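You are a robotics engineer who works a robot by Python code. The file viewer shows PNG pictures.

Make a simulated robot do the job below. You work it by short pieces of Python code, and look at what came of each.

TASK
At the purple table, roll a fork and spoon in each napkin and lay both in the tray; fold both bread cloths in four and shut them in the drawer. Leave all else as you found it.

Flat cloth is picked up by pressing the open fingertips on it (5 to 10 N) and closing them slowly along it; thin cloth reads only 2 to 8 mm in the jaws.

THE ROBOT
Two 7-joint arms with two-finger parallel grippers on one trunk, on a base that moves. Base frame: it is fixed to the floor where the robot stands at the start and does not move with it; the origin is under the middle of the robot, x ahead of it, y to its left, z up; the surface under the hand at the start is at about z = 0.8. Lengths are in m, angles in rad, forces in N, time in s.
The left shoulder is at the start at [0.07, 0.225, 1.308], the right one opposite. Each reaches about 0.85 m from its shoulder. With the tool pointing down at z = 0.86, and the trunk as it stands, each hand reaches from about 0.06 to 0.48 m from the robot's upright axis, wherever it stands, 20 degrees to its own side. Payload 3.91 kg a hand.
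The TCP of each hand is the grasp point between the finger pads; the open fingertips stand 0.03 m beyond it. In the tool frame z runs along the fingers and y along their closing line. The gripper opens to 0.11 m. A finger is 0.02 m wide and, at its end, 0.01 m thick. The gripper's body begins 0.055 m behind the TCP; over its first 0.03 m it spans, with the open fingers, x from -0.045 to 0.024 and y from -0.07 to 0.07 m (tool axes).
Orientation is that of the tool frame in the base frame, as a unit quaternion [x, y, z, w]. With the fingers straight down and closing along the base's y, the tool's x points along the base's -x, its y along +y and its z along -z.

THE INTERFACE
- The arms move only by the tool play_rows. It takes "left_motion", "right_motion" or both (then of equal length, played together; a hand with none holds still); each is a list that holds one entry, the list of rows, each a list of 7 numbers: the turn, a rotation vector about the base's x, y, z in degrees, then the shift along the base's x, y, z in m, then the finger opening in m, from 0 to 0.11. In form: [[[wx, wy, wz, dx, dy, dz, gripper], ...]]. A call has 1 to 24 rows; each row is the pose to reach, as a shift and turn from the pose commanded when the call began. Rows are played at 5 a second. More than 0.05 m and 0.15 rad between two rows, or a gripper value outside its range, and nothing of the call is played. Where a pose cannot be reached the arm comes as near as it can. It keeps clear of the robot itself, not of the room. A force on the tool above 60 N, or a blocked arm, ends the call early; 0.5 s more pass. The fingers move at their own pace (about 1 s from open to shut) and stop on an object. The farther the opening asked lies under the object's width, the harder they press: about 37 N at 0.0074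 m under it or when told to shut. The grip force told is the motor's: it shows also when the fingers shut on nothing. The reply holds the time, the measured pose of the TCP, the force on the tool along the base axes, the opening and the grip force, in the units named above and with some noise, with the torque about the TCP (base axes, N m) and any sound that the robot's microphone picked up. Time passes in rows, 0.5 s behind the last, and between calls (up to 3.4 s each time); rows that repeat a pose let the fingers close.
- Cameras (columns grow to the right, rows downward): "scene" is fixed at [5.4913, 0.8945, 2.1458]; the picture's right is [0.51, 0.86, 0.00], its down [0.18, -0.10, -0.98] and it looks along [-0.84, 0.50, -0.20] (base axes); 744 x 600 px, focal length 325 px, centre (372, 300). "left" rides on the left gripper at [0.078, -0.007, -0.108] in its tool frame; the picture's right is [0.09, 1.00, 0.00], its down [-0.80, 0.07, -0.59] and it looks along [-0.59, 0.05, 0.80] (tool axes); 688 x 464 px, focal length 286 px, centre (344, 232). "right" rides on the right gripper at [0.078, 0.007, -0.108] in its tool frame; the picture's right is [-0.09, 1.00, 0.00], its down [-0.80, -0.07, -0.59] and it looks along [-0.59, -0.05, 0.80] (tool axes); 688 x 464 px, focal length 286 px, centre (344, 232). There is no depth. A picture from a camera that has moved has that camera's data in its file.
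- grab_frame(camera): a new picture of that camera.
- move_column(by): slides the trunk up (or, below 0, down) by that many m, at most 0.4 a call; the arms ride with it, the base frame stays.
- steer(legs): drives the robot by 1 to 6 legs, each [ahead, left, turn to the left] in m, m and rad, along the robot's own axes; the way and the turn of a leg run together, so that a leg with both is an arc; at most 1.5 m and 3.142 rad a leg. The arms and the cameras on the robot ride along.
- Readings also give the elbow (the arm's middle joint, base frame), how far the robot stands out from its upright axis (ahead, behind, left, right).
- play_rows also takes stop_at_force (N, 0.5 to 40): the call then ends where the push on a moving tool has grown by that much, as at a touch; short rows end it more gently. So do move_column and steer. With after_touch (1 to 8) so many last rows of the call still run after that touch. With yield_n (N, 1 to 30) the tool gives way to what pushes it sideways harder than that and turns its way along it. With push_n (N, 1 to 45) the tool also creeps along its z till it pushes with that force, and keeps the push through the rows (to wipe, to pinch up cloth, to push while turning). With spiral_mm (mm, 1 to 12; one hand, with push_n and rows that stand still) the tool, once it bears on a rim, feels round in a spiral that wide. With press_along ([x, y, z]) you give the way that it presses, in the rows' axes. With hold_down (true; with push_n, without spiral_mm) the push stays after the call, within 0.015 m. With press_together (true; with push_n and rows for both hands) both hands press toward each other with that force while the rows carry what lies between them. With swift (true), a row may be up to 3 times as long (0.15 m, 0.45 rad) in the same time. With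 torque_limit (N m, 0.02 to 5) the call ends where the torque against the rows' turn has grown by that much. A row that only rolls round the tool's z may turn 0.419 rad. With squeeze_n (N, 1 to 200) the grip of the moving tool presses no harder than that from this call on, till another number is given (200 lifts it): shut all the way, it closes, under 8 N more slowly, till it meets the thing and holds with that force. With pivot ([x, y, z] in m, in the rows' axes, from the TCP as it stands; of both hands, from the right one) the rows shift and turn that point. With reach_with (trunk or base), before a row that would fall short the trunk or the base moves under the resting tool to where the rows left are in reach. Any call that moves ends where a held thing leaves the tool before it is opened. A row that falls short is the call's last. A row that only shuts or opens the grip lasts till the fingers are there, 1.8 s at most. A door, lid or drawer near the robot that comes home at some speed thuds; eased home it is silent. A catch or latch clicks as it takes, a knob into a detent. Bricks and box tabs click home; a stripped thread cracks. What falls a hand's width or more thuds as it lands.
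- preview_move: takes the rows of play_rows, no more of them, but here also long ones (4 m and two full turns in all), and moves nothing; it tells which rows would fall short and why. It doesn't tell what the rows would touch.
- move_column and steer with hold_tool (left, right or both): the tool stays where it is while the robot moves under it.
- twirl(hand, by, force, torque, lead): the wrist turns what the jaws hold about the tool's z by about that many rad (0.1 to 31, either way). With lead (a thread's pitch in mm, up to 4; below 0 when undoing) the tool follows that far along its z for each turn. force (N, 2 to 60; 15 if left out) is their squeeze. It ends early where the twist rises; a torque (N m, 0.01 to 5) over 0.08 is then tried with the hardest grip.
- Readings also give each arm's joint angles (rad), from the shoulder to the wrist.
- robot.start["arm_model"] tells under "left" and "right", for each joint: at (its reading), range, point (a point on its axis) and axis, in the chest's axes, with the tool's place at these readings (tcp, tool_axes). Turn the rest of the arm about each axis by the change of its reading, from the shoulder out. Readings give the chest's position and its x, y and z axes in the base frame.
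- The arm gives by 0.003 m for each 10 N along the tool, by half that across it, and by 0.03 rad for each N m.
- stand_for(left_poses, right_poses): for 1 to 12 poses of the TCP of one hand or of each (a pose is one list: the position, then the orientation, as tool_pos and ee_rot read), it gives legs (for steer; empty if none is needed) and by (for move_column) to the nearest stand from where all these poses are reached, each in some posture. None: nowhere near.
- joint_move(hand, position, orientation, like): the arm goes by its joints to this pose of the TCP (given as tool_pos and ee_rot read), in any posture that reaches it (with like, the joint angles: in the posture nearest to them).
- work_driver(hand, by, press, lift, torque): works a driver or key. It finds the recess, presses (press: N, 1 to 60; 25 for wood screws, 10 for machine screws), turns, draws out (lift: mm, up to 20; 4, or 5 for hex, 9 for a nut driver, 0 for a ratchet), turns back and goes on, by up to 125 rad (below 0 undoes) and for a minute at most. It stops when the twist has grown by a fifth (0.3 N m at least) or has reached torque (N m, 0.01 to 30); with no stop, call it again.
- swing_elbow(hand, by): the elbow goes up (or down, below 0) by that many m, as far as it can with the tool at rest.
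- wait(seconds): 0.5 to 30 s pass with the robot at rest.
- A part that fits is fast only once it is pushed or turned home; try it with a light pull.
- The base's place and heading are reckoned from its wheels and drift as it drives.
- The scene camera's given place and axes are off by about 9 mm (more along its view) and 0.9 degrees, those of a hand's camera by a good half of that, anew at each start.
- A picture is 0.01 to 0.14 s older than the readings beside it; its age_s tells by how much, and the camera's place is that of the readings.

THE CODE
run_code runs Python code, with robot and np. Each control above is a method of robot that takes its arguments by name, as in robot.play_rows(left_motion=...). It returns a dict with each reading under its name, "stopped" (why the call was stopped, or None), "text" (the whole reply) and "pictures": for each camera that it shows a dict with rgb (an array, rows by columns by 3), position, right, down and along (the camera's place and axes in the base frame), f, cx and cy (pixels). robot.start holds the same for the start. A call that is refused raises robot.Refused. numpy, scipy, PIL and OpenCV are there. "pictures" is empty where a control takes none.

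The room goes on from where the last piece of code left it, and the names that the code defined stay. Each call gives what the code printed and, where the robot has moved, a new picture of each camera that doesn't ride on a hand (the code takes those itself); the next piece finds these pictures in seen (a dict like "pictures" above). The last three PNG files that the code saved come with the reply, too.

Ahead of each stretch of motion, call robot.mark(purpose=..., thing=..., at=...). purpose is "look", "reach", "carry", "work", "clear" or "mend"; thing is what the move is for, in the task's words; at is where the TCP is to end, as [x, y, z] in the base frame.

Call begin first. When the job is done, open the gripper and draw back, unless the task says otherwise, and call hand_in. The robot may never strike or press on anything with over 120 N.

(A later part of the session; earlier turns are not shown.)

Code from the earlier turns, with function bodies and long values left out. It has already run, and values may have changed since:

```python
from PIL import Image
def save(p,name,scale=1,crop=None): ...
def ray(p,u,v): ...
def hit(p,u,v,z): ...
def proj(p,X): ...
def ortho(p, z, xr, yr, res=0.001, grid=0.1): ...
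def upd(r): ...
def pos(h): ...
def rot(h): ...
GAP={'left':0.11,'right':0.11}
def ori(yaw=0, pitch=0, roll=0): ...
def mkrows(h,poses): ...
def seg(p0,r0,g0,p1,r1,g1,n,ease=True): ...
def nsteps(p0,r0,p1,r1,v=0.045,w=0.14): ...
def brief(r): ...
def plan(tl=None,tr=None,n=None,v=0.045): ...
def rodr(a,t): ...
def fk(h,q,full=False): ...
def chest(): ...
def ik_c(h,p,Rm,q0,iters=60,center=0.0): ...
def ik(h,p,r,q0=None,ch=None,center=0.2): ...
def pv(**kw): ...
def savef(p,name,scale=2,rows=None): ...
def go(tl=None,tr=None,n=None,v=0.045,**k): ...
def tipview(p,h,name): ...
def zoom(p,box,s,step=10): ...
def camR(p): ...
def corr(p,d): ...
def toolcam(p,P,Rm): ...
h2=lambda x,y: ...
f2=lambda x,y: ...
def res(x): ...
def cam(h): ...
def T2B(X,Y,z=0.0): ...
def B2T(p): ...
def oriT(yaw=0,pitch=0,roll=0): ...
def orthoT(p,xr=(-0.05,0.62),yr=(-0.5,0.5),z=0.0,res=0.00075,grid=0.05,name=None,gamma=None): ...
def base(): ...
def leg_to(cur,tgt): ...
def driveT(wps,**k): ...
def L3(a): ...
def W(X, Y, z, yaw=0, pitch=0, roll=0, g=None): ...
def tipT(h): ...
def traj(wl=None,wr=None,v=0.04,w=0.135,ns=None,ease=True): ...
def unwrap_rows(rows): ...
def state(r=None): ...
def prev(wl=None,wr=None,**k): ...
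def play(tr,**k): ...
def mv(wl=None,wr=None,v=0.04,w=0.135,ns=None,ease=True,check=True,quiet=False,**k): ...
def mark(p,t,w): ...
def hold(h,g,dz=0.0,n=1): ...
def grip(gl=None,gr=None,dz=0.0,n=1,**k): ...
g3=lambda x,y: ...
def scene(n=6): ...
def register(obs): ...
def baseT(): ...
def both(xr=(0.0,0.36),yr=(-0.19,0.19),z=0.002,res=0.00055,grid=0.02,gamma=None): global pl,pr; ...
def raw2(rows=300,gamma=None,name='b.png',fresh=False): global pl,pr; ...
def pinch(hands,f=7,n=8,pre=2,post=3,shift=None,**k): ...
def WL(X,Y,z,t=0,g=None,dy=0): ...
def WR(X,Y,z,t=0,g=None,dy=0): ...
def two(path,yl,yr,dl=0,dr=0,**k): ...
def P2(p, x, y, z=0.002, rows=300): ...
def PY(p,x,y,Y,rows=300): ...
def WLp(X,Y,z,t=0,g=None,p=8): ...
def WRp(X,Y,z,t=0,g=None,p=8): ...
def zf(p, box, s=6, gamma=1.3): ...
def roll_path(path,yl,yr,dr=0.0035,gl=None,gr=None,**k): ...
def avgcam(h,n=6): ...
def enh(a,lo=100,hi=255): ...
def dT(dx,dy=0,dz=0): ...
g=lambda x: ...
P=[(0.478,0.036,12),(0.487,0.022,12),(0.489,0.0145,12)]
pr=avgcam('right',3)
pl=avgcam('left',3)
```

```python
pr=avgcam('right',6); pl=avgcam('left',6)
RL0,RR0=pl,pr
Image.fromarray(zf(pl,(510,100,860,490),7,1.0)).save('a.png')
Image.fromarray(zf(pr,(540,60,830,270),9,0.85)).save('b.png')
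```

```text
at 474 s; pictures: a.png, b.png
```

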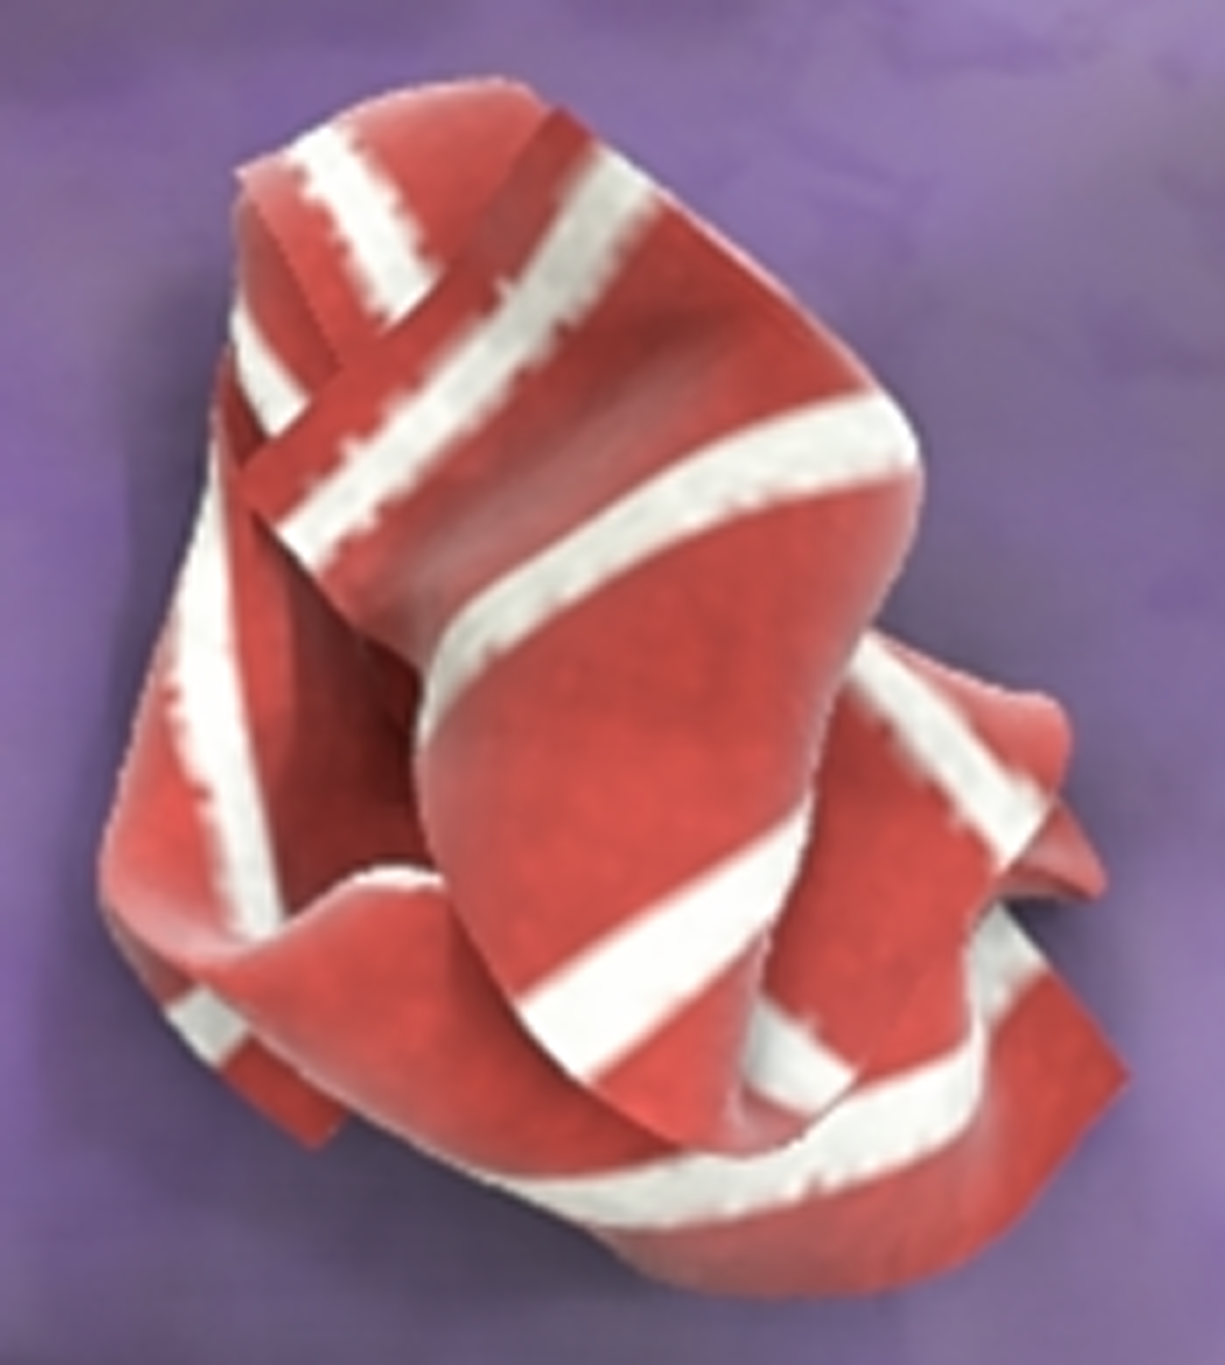

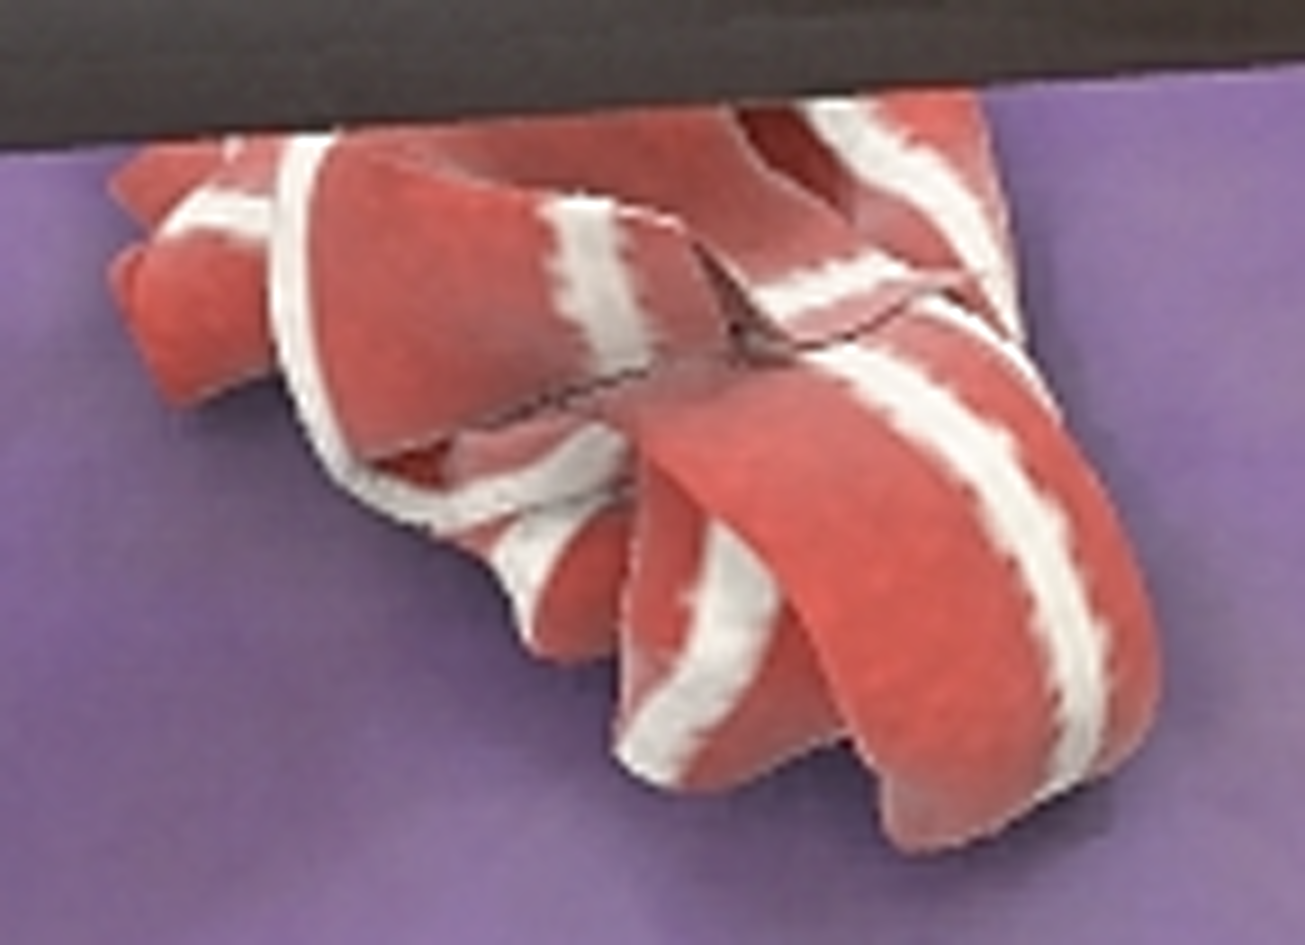

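```python
def RAY(p,x,y,rows=300):
    if y>=2*rows: y-=2*rows
    o=B2T(p['position']); d=B2T(p['position']+ray(p,(1376-x)/2-0.5,(2*rows-y)/2-0.5))-o
    return o,d/np.linalg.norm(d)
def TRI(*obs):
    A=np.zeros((3,3)); b=np.zeros(3); rs=[RAY(*o) for o in obs]
    for o,d in rs: M=np.eye(3)-np.outer(d,d); A+=M; b+=M@o
    x=np.linalg.solve(A,b)
    return np.round(x,4), np.round([np.linalg.norm(np.cross(x-o,d)) for o,d in rs],4)
def PR(p,X,Y,z,rows=300):
    uv,a=proj(p,T2B(X,Y,z)); uv=np.ravel(uv); return np.round([1376-2*(uv[0]+0.5),2*rows-2*(uv[1]+0.5)],1)
zl=lambda x,y:(510+x/3.5,100+y/3.5); zr=lambda x,y:(540+x/4.5,60+y/4.5)
print('C1',TRI((RL0,*zl(240,485)),(RR0,*zr(975,280))))
print('C2',TRI((RL0,*zl(1128,1075)),(RR0,*zr(108,185))))
print('pleat',TRI((RL0,*zl(1103,885)),(RR0,*zr(110,270))))
print('alpha top',TRI((RL0,*zl(560,105)),(RR0,*zr(690,240))))
print('s1 on gamma',TRI((RL0,*zl(298,548)),(RR0,*zr(890,258))))
for z in (0.0,0.01,0.02,0.03,0.04,0.05,0.06):
    q=P2(RL0,*zl(240,485),z); u=PR(RR0,*q); print(z,q,((u[0]-540)*4.5,(u[1]-60)*4.5))
print('C3',P2(RL0,*zl(315,1148),0.003))
```

```text
C1 (array([ 0.4493, -0.0323,  0.0319]), array([0.0007, 0.0007]))
C2 (array([ 0.3131,  0.0318, -0.0005]), array([0.0009, 0.0009]))
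pleat (array([0.3157, 0.0071, 0.0048]), array([0.001, 0.001]))
alpha top (array([ 0.4034, -0.0681,  0.0842]), array([0.0005, 0.0005]))
s1 on gamma (array([ 0.4386, -0.024 ,  0.029 ]), array([0.0012, 0.0012]))
0.0 [ 0.4582 -0.0508  0.    ] (np.float64(1039.5), np.float64(502.65))
0.01 [ 0.4557 -0.045   0.01  ] (np.float64(1022.8499999999998), np.float64(433.8))
0.02 [ 0.4531 -0.0393  0.02  ] (np.float64(1005.3), np.float64(364.5))
0.03 [ 0.4505 -0.0335  0.03  ] (np.float64(987.3), np.float64(292.95))
0.04 [ 0.448  -0.0277  0.04  ] (np.float64(969.75), np.float64(219.6))
0.05 [ 0.4454 -0.022   0.05  ] (np.float64(950.8499999999998), np.float64(145.35))
0.06 [ 0.4428 -0.0162  0.06  ] (np.float64(931.95), np.float64(68.85))
C3 [0.4259 0.0518 0.003 ]
at 474 s; pictures: none, as the robot has not moved
```

```python
a=orthoT(RL0,(0.29,0.47),(-0.04,0.10),0.003,0.0002,0.01)
b=orthoT(RR0,(0.29,0.47),(-0.04,0.10),0.003,0.0002,0.01)
Image.fromarray(np.hstack([a,b])).save('a.png')
for yw in (45,90,135):
    print(yw,prev([WLp(0.3,0.2,0.2,0)],[W(0.33,0.0,0.12,yw,8,0,0.026),W(0.33,0.03,0.004,yw,8,0,0.026)])[1][:200])
```

```text
45 every row is in reach
90 every row is in reach
135 right hand would fall short: row 9, 10 (row 9: the arm would meet the robot's body; short by 0.022 m and 0.0 rad; no clear posture reaches the last pose from here; it does with the base 0.1 m ahead an
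at 474 s; pictures: scene, a.png
```

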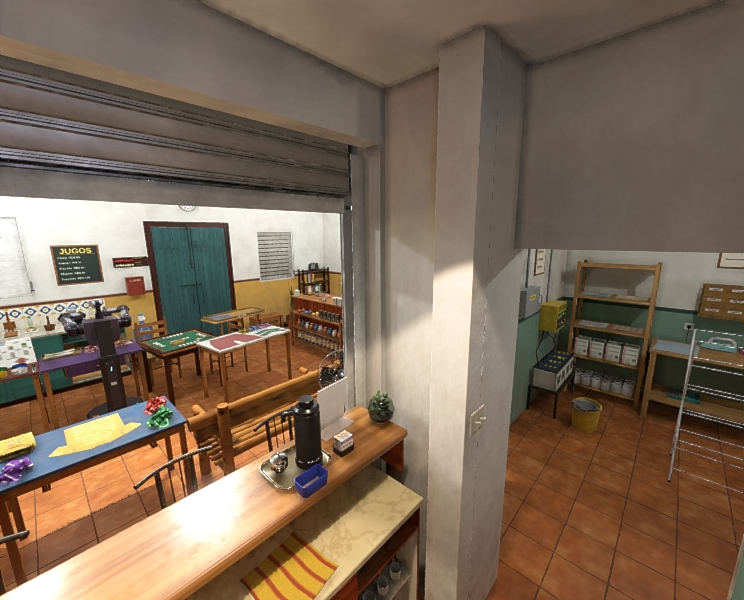

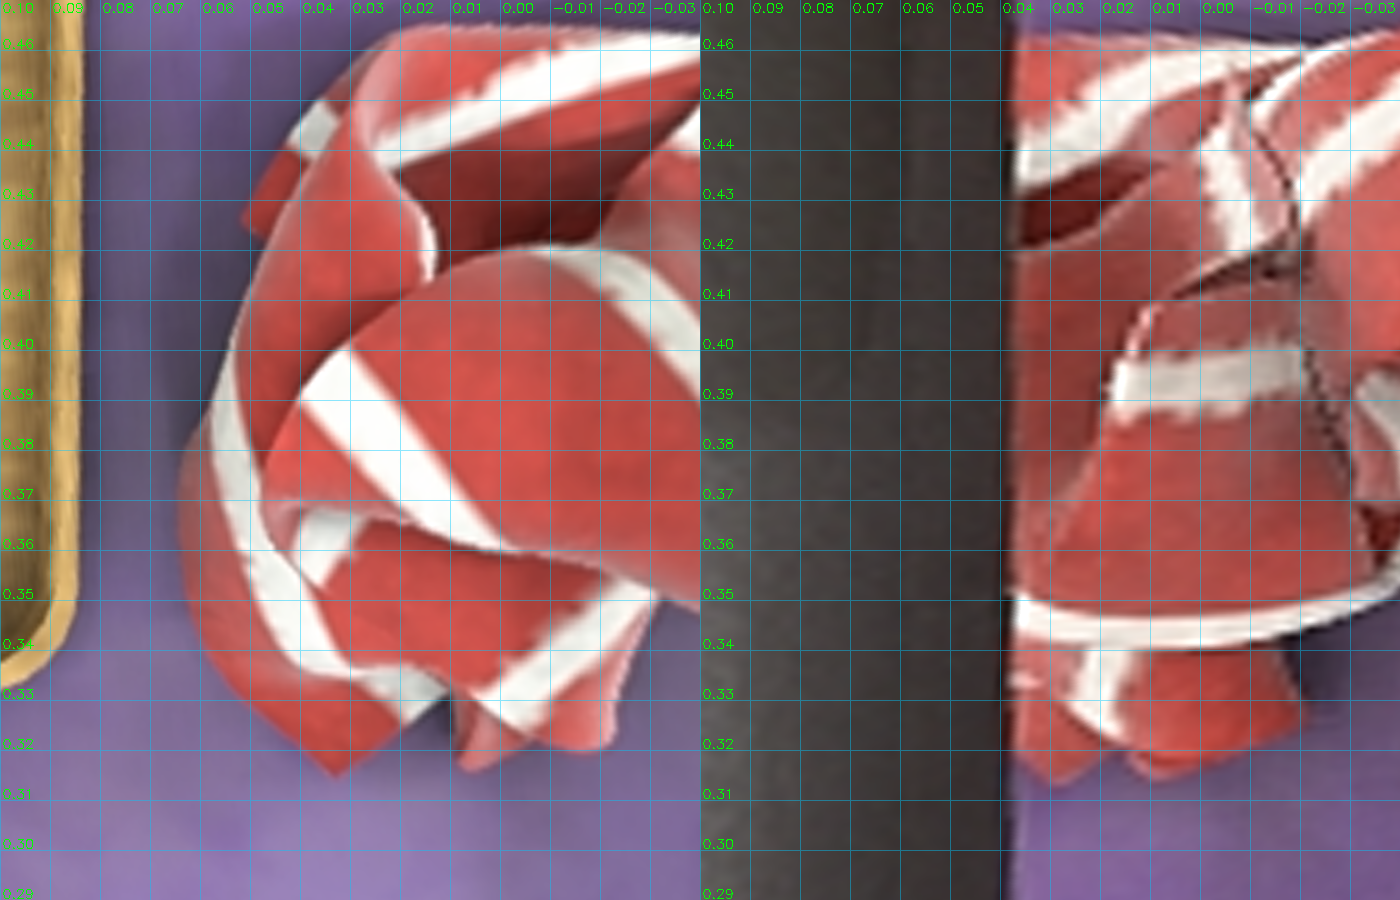

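```python
wl=W(0.322,0.035,0.055,-4,5,0,0.026); wr=W(0.22,-0.23,0.15,80,40,0,0.08)
mark('reach','red-striped bread cloth: a corner',W(0.324,0.035,0.003,-4,5))
r=mv([W(0.335,0.04,0.14,-45,5,0,0.06),wl],[W(0.29,-0.215,0.17,85,22,0,0.09),wr],v=0.035)
pr=avgcam('right',3); pl=avgcam('left',3); RL1,RR1=pl,pr
raw2()
Image.fromarray(np.hstack([orthoT(p,(0.29,0.40),(-0.04,0.10),0.003,0.0002,0.01) for p in (pl,pr)])).save('a.png')
```

```text
t=478.2 stop=None
 l tip=[0.3226, 0.036, 0.0543] ypr=[-3.9, 4.9, 0.4] F=[-1.3, 2.4, -0.3] gap=0.0255 grip=0.0 q=[1.7, 0.39, -1.95, 1.41, -1.22, 0.09, 2.53]
 r tip=[0.2209, -0.2295, 0.15] ypr=[79.9, 39.9, 0.3] F=[-0.8, -3.7, -1.2] gap=0.0796 grip=0.1 q=[1.77, 1.26, -1.87, 2.03, -0.85, 0.39, 1.07]
 note: ['stops so far: 1']
at 478 s; pictures: scene, b.png, a.png
```

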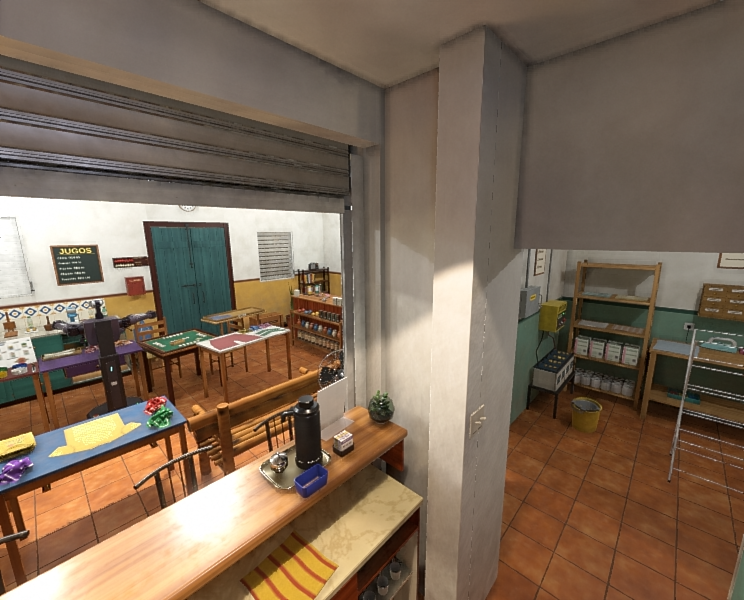

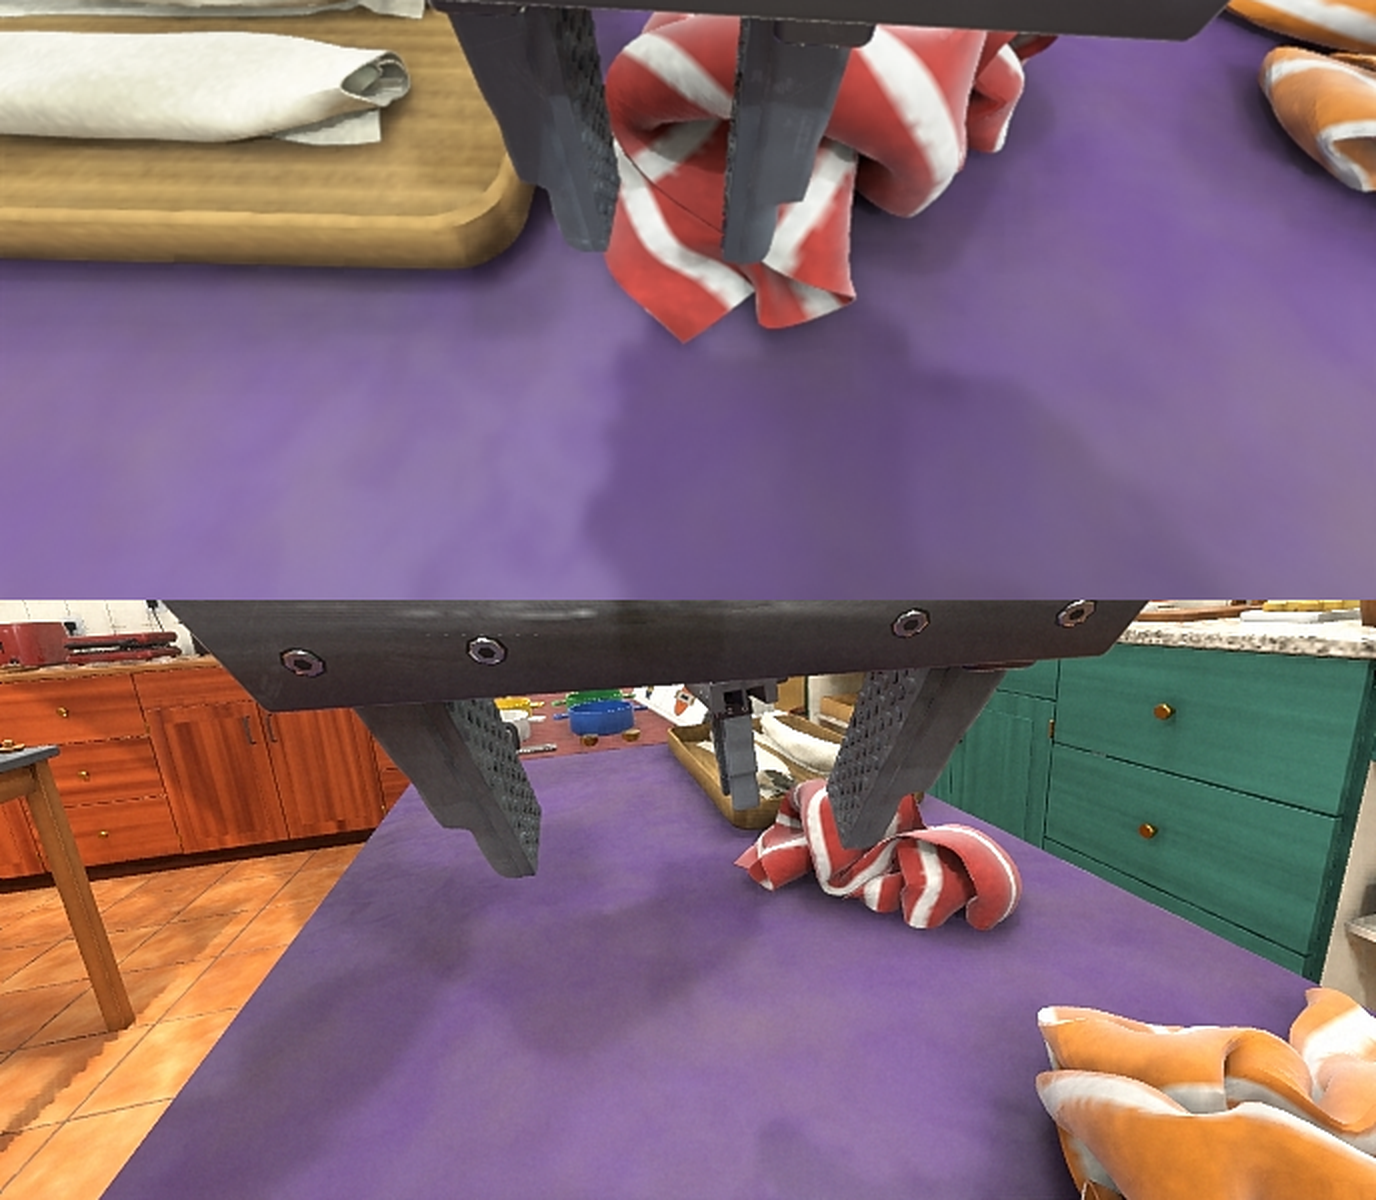

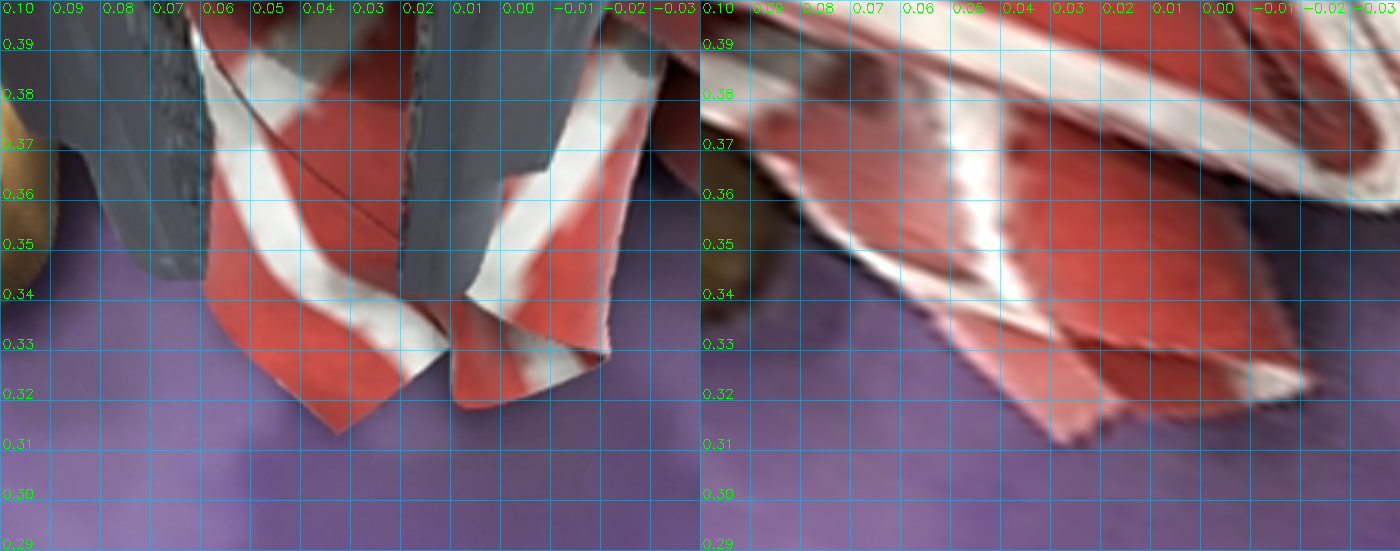

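```python
r=mv([W(0.3235,0.0345,0.02,-2,0,0,0.026),W(0.3235,0.0345,0.003,-2,0,0,0.026)],None,v=0.02)
r=pinch(['left'],f=7,n=7,pre=2,post=2)
if r['stopped']:
    GAP['left']=0.004; r=grip(0.0,None,n=2)
raw2(fresh=True)
```

```text
t=480.0 stop=None
 l tip=[0.3233, 0.0339, 0.0036] ypr=[-2.2, 0.1, -0.2] F=[-2.2, 1.2, 0.3] gap=0.0255 grip=0.1 q=[1.59, 0.3, -1.97, 1.23, -1.2, 0.14, 2.48]
 r tip=[0.2207, -0.2296, 0.15] ypr=[79.9, 39.9, 0.3] F=[-1.7, -2.0, -1.4] gap=0.0796 grip=0.1 q=[1.77, 1.26, -1.87, 2.03, -0.85, 0.39, 1.07]
 note: ['stops so far: 1']
t=483.7 stop=None
 l tip=[0.3243, 0.0327, 0.0025] ypr=[-2.2, 0.5, -0.6] F=[-2.5, 3.3, 7.3] gap=0.0000 grip=28.9 q=[1.58, 0.31, -1.97, 1.22, -1.19, 0.14, 2.47]
 r tip=[0.2198, -0.2296, 0.1502] ypr=[79.9, 39.9, 0.2] F=[-1.5, -3.0, -1.4] gap=0.0796 grip=0.1 q=[1.77, 1.25, -1.87, 2.03, -0.85, 0.39, 1.07]
 note: ['stops so far: 1']
at 484 s; pictures: scene, b.png
```

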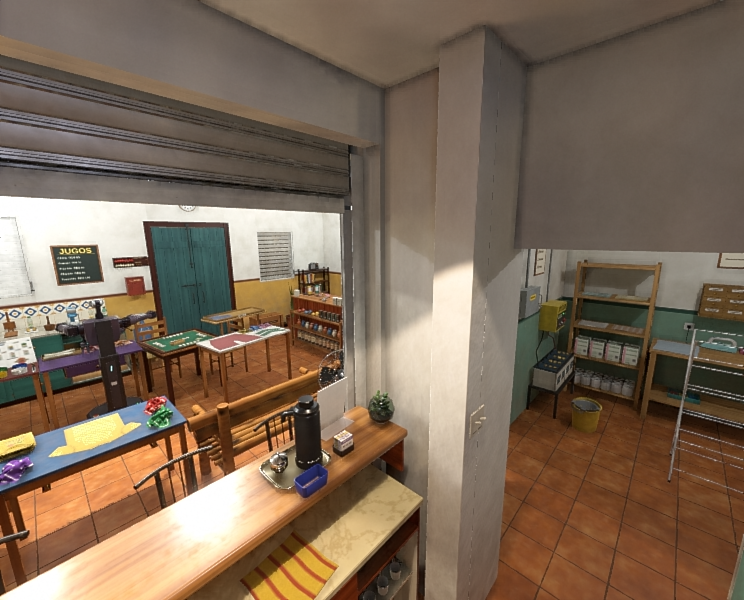

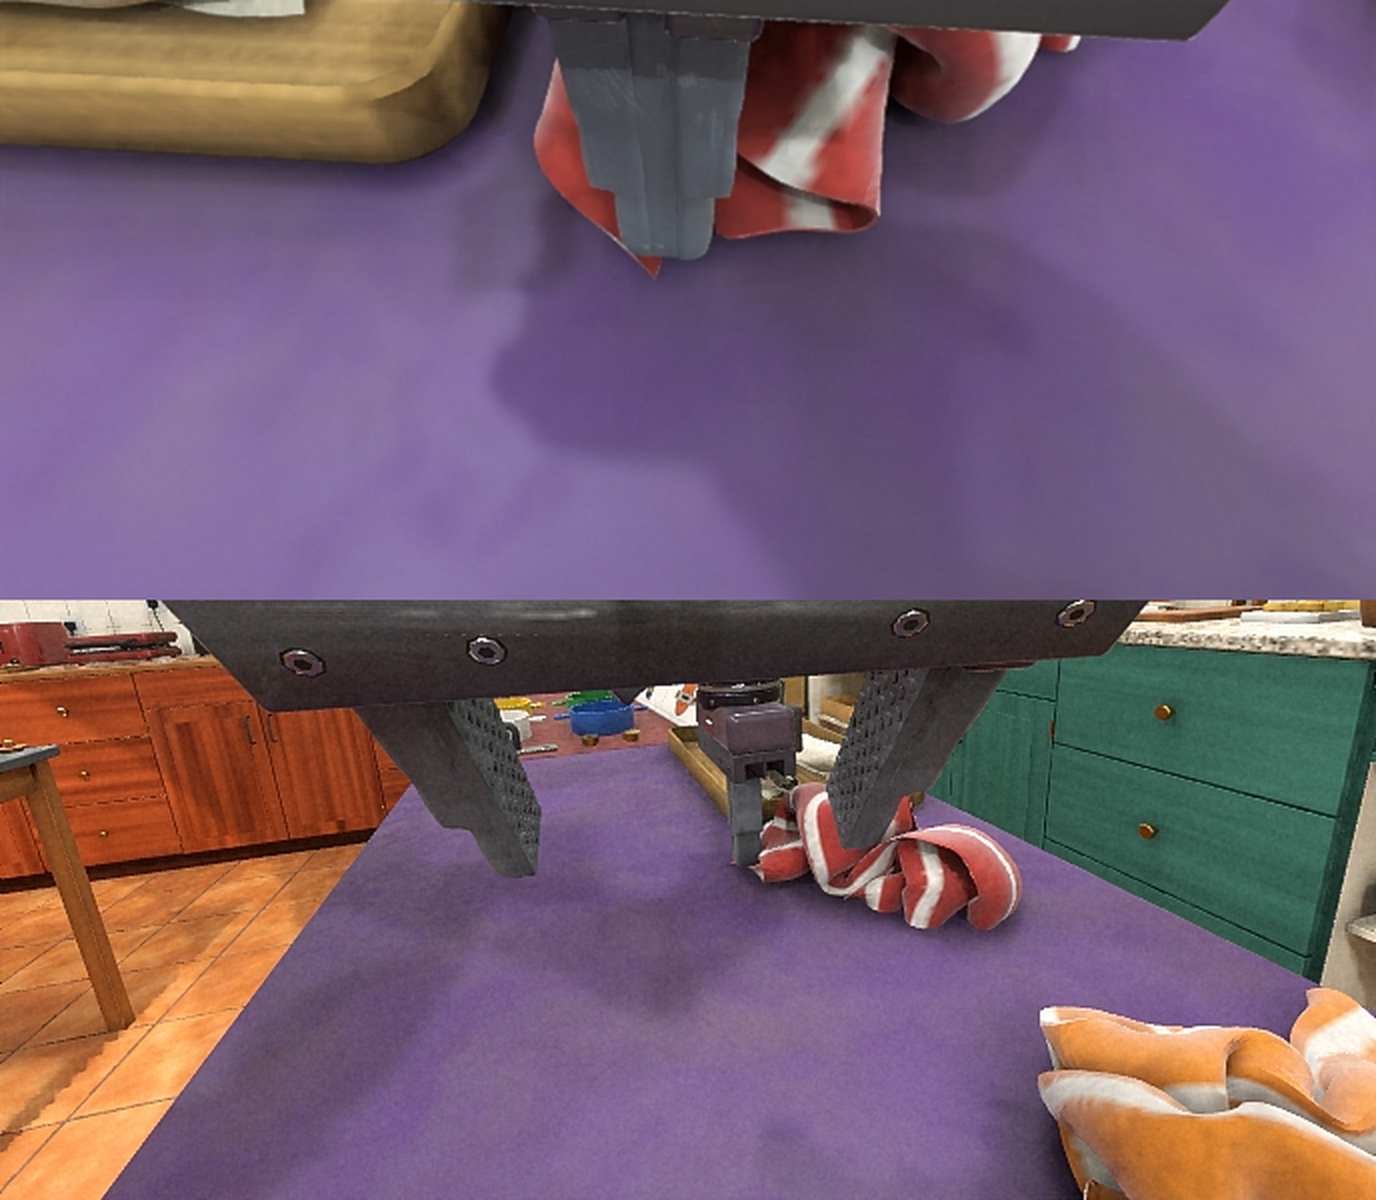

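```python
mark('mend','red-striped bread cloth: draw the corner out of the heap',W(0.23,0.03,0.0025,-2,0))
r=mv([W(0.235,0.025,0.0025,-2,0,0,0.0)],None,v=0.02,push_n=4)
raw2(fresh=True)
```

```text
t=485.4 stop=None
 l tip=[0.2356, 0.0261, 0.0027] ypr=[-1.9, 0.0, 0.2] F=[-2.5, 0.8, 5.3] gap=0.0000 grip=28.9 q=[1.57, 0.46, -1.91, 1.63, -1.24, -0.03, 2.7]
 r tip=[0.2202, -0.2294, 0.15] ypr=[79.9, 39.9, 0.3] F=[-0.9, -2.9, 0.0] gap=0.0796 grip=0.1 q=[1.77, 1.26, -1.87, 2.03, -0.85, 0.39, 1.07]
 note: ['stops so far: 1']
at 486 s; pictures: scene, b.png
```

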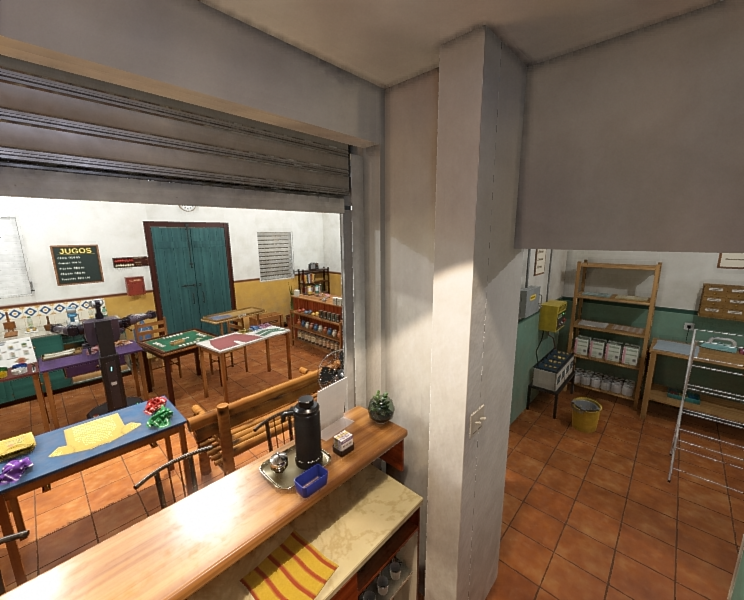

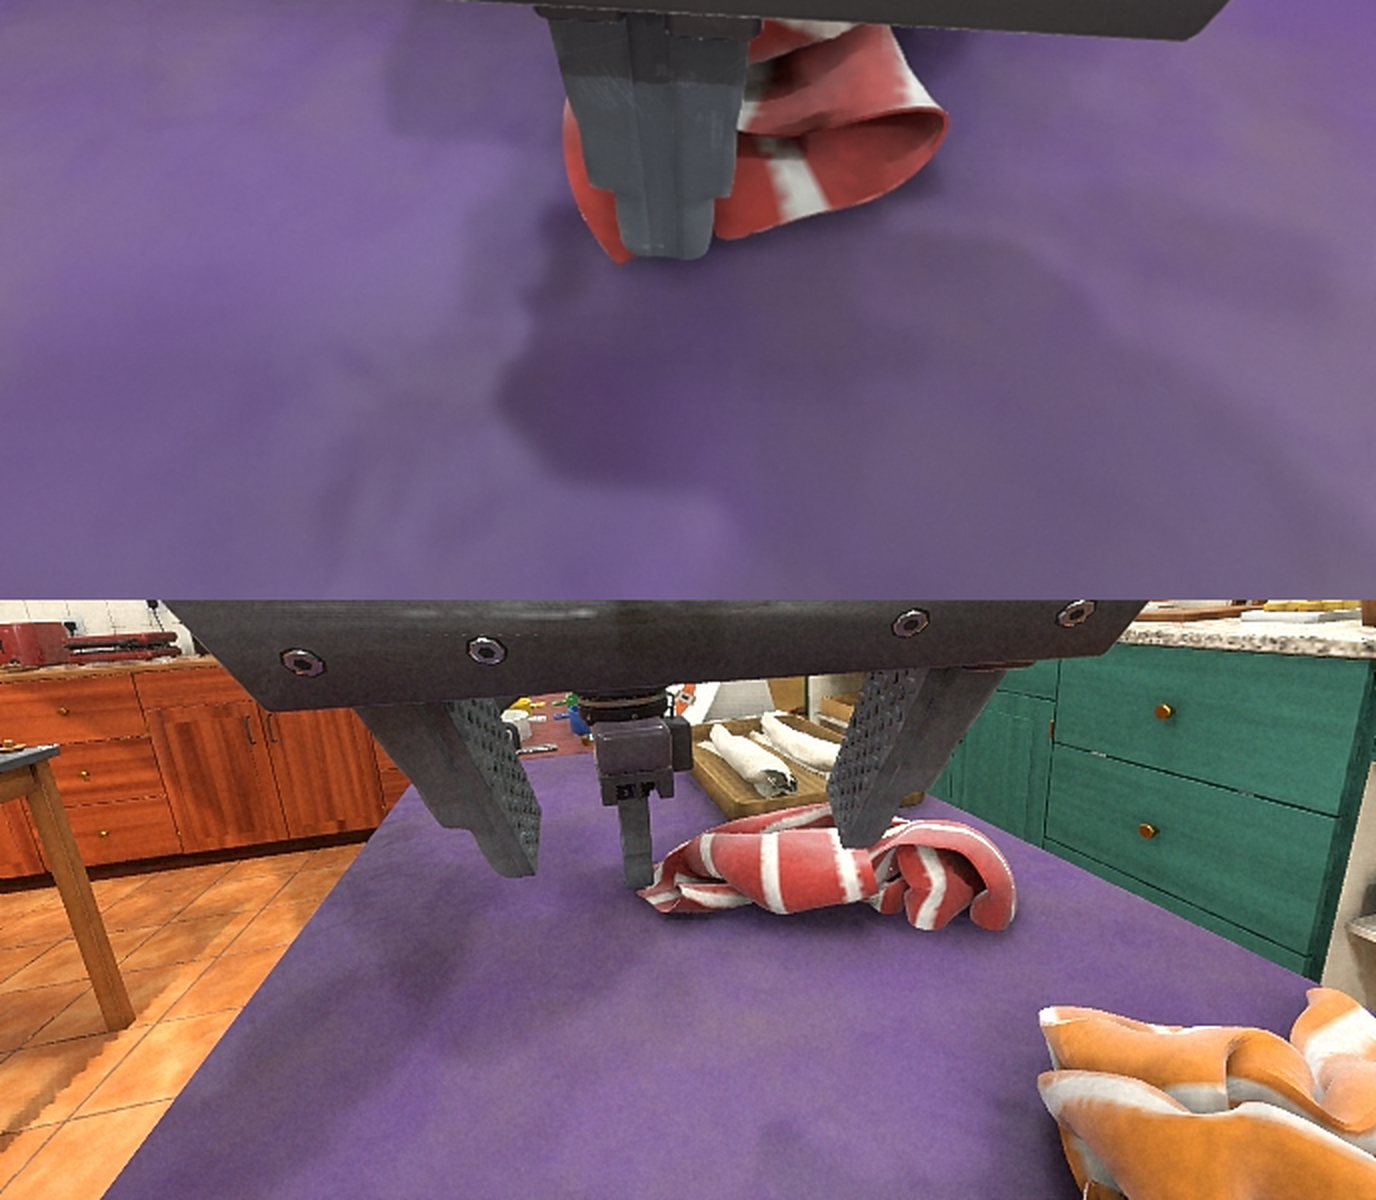

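```python
mark('reach','red-striped bread cloth: a corner',W(0.245,0.035,0.003,-2,0))
r=mv([W(0.235,0.027,0.02,-2,0,0,0.01),W(0.24,0.03,0.07,-2,0,0,0.055)],None,v=0.025,ns=[1,3],ease=False)
pr=avgcam('right',3); pl=avgcam('left',3); RL2,RR2=pl,pr
raw2()
Image.fromarray(np.hstack([orthoT(p,(0.20,0.36),(-0.05,0.09),0.003,0.0002,0.01) for p in (pl,pr)])).save('a.png')
```

```text
t=486.7 stop=None
 l tip=[0.2376, 0.0305, 0.068] ypr=[-1.9, -0.6, 0.2] F=[-2.3, 1.7, -0.8] gap=0.0547 grip=0.0 q=[1.75, 0.48, -1.94, 1.71, -1.28, 0.13, 2.76]
 r tip=[0.2199, -0.2293, 0.1502] ypr=[79.9, 39.9, 0.2] F=[-1.9, -2.2, -1.1] gap=0.0796 grip=0.0 q=[1.77, 1.26, -1.87, 2.03, -0.85, 0.39, 1.06]
 note: ['stops so far: 1']
at 487 s; pictures: scene, b.png, a.png
```

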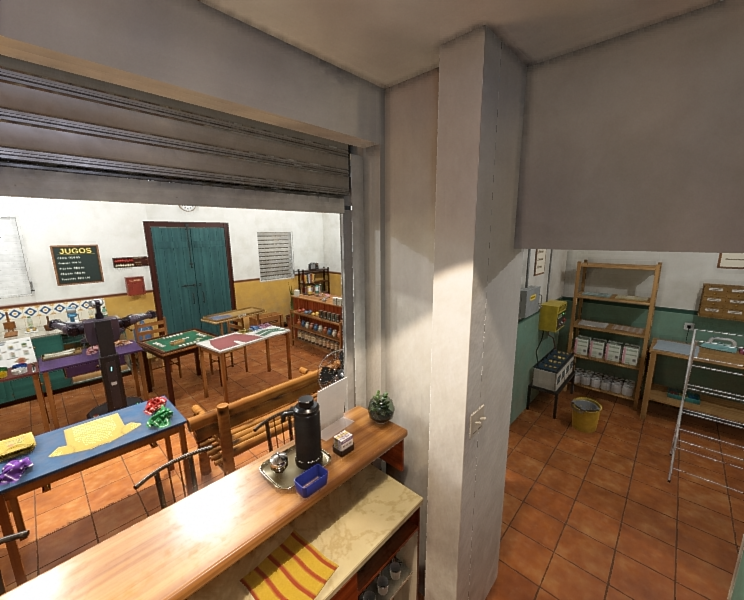

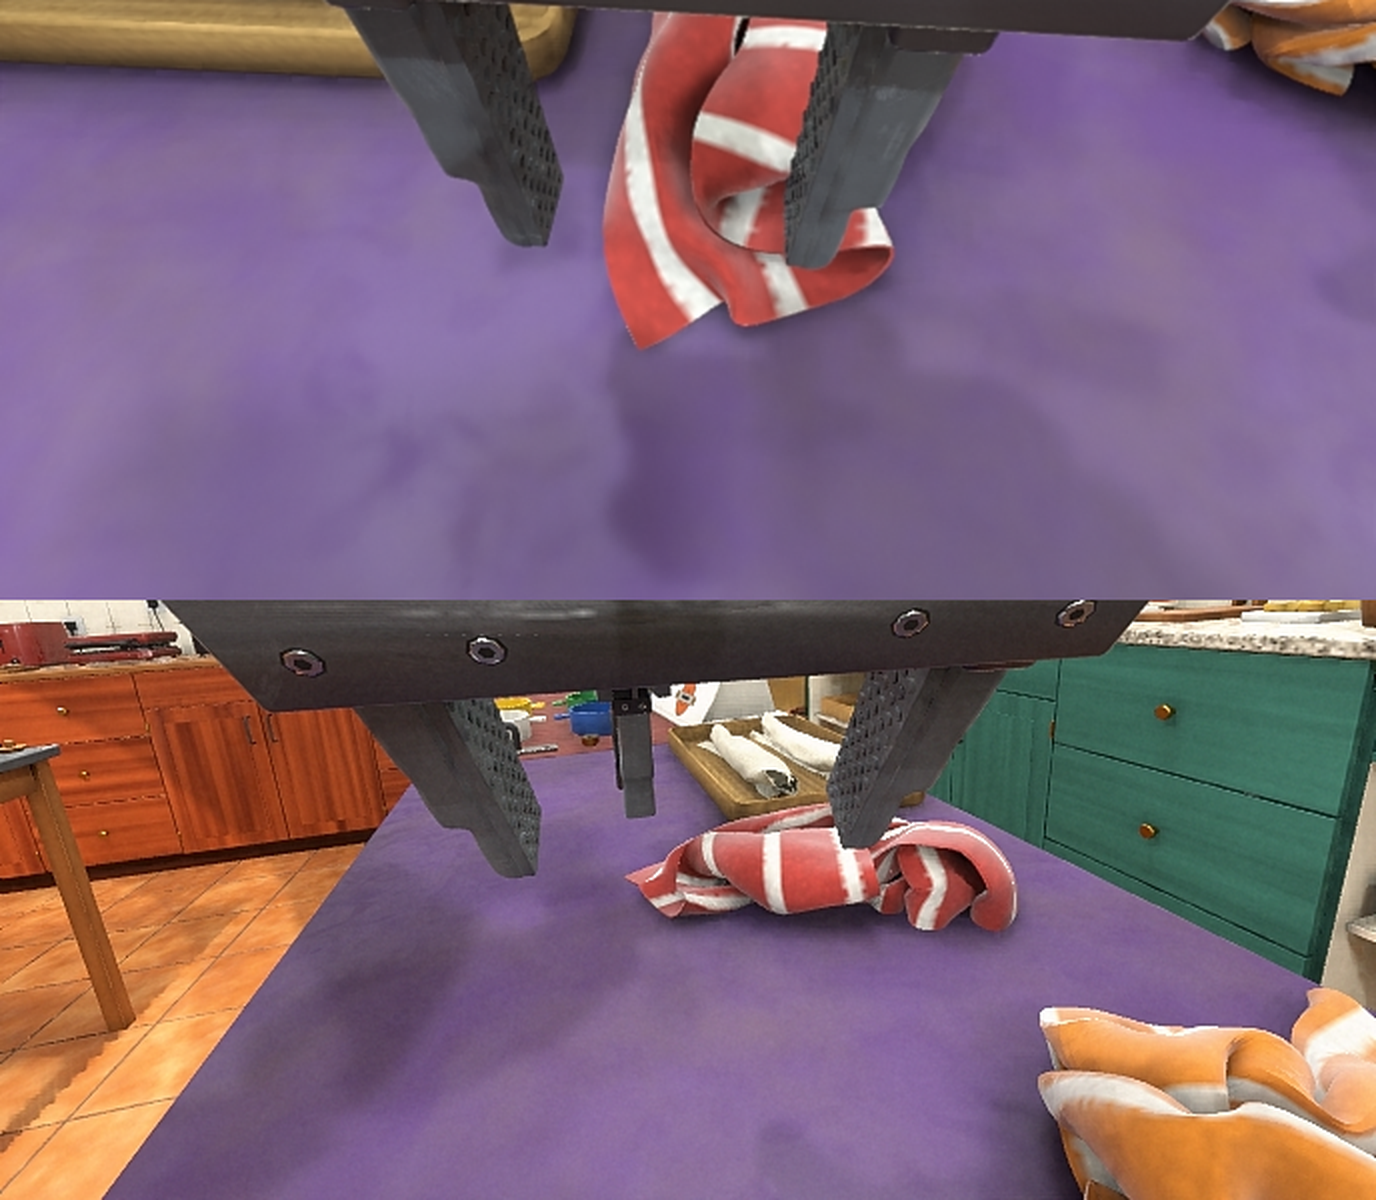

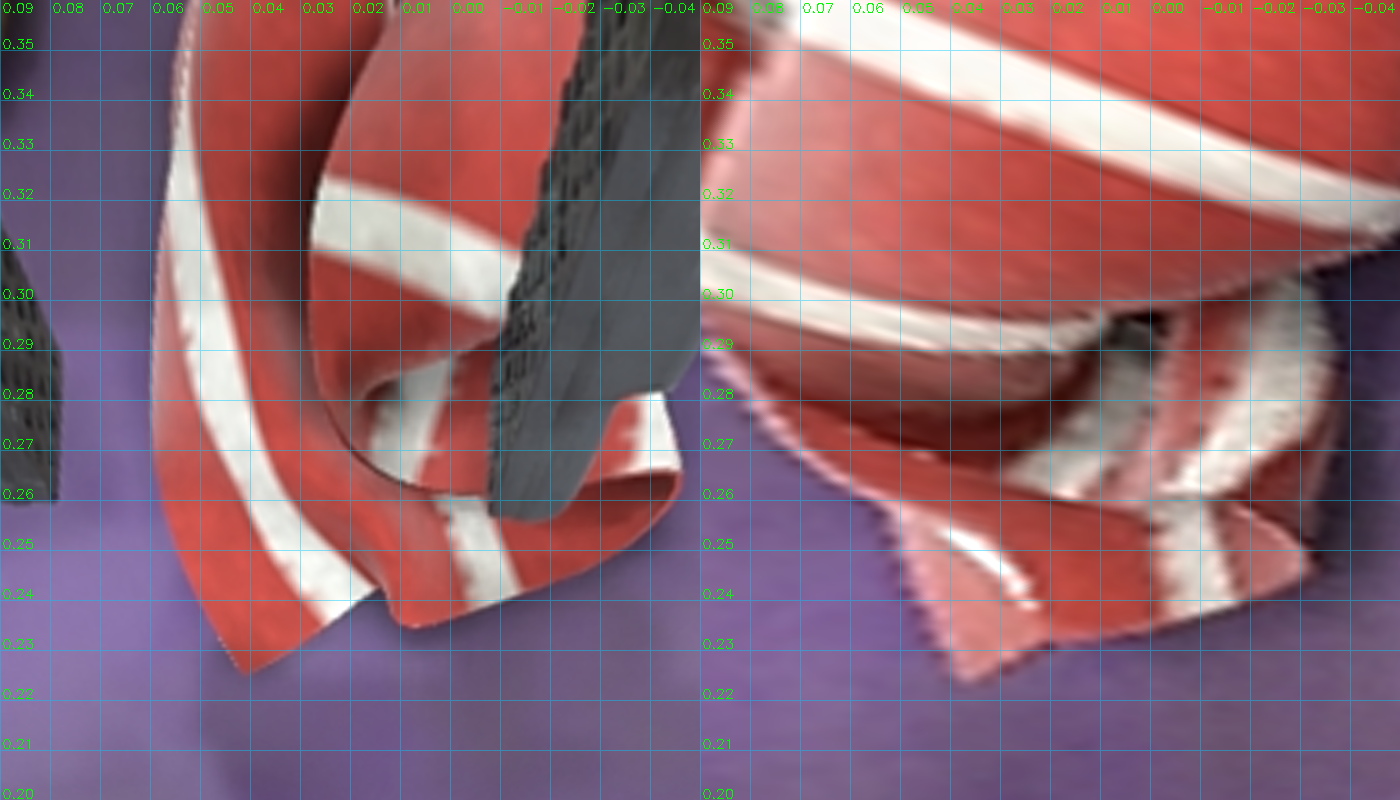

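```python
r=mv([W(0.245,0.0245,0.03,2,0,0,0.046),W(0.245,0.0245,0.0035,2,0,0,0.046)],None,v=0.02)
r=pinch(['left'],f=7,n=9,pre=2,post=3)
if r['stopped']:
    GAP['left']=0.004; r=grip(0.0,None,n=2)
raw2(fresh=True)
```

```text
t=488.1 stop=None
 l tip=[0.2457, 0.0244, 0.0031] ypr=[2.1, 0.0, 0.1] F=[-2.3, 1.4, 1.3] gap=0.0458 grip=0.1 q=[1.61, 0.42, -1.97, 1.59, -1.18, 0.03, 2.78]
 r tip=[0.2201, -0.2293, 0.1501] ypr=[79.9, 39.9, 0.3] F=[-2.2, -2.2, -1.1] gap=0.0796 grip=0.0 q=[1.77, 1.26, -1.87, 2.03, -0.85, 0.39, 1.06]
 note: ['stops so far: 1']
t=493.3 stop=None
 l tip=[0.2464, 0.0241, 0.0022] ypr=[1.7, 0.2, -0.0] F=[-2.8, -1.5, 6.5] gap=0.0025 grip=22.4 q=[1.61, 0.42, -1.97, 1.59, -1.18, 0.02, 2.76]
 r tip=[0.22, -0.2293, 0.1501] ypr=[79.9, 39.9, 0.3] F=[-1.9, -2.2, -1.1] gap=0.0796 grip=0.0 q=[1.77, 1.25, -1.87, 2.03, -0.85, 0.39, 1.06]
 note: ['stops so far: 1']
at 493 s; pictures: scene, b.png
```

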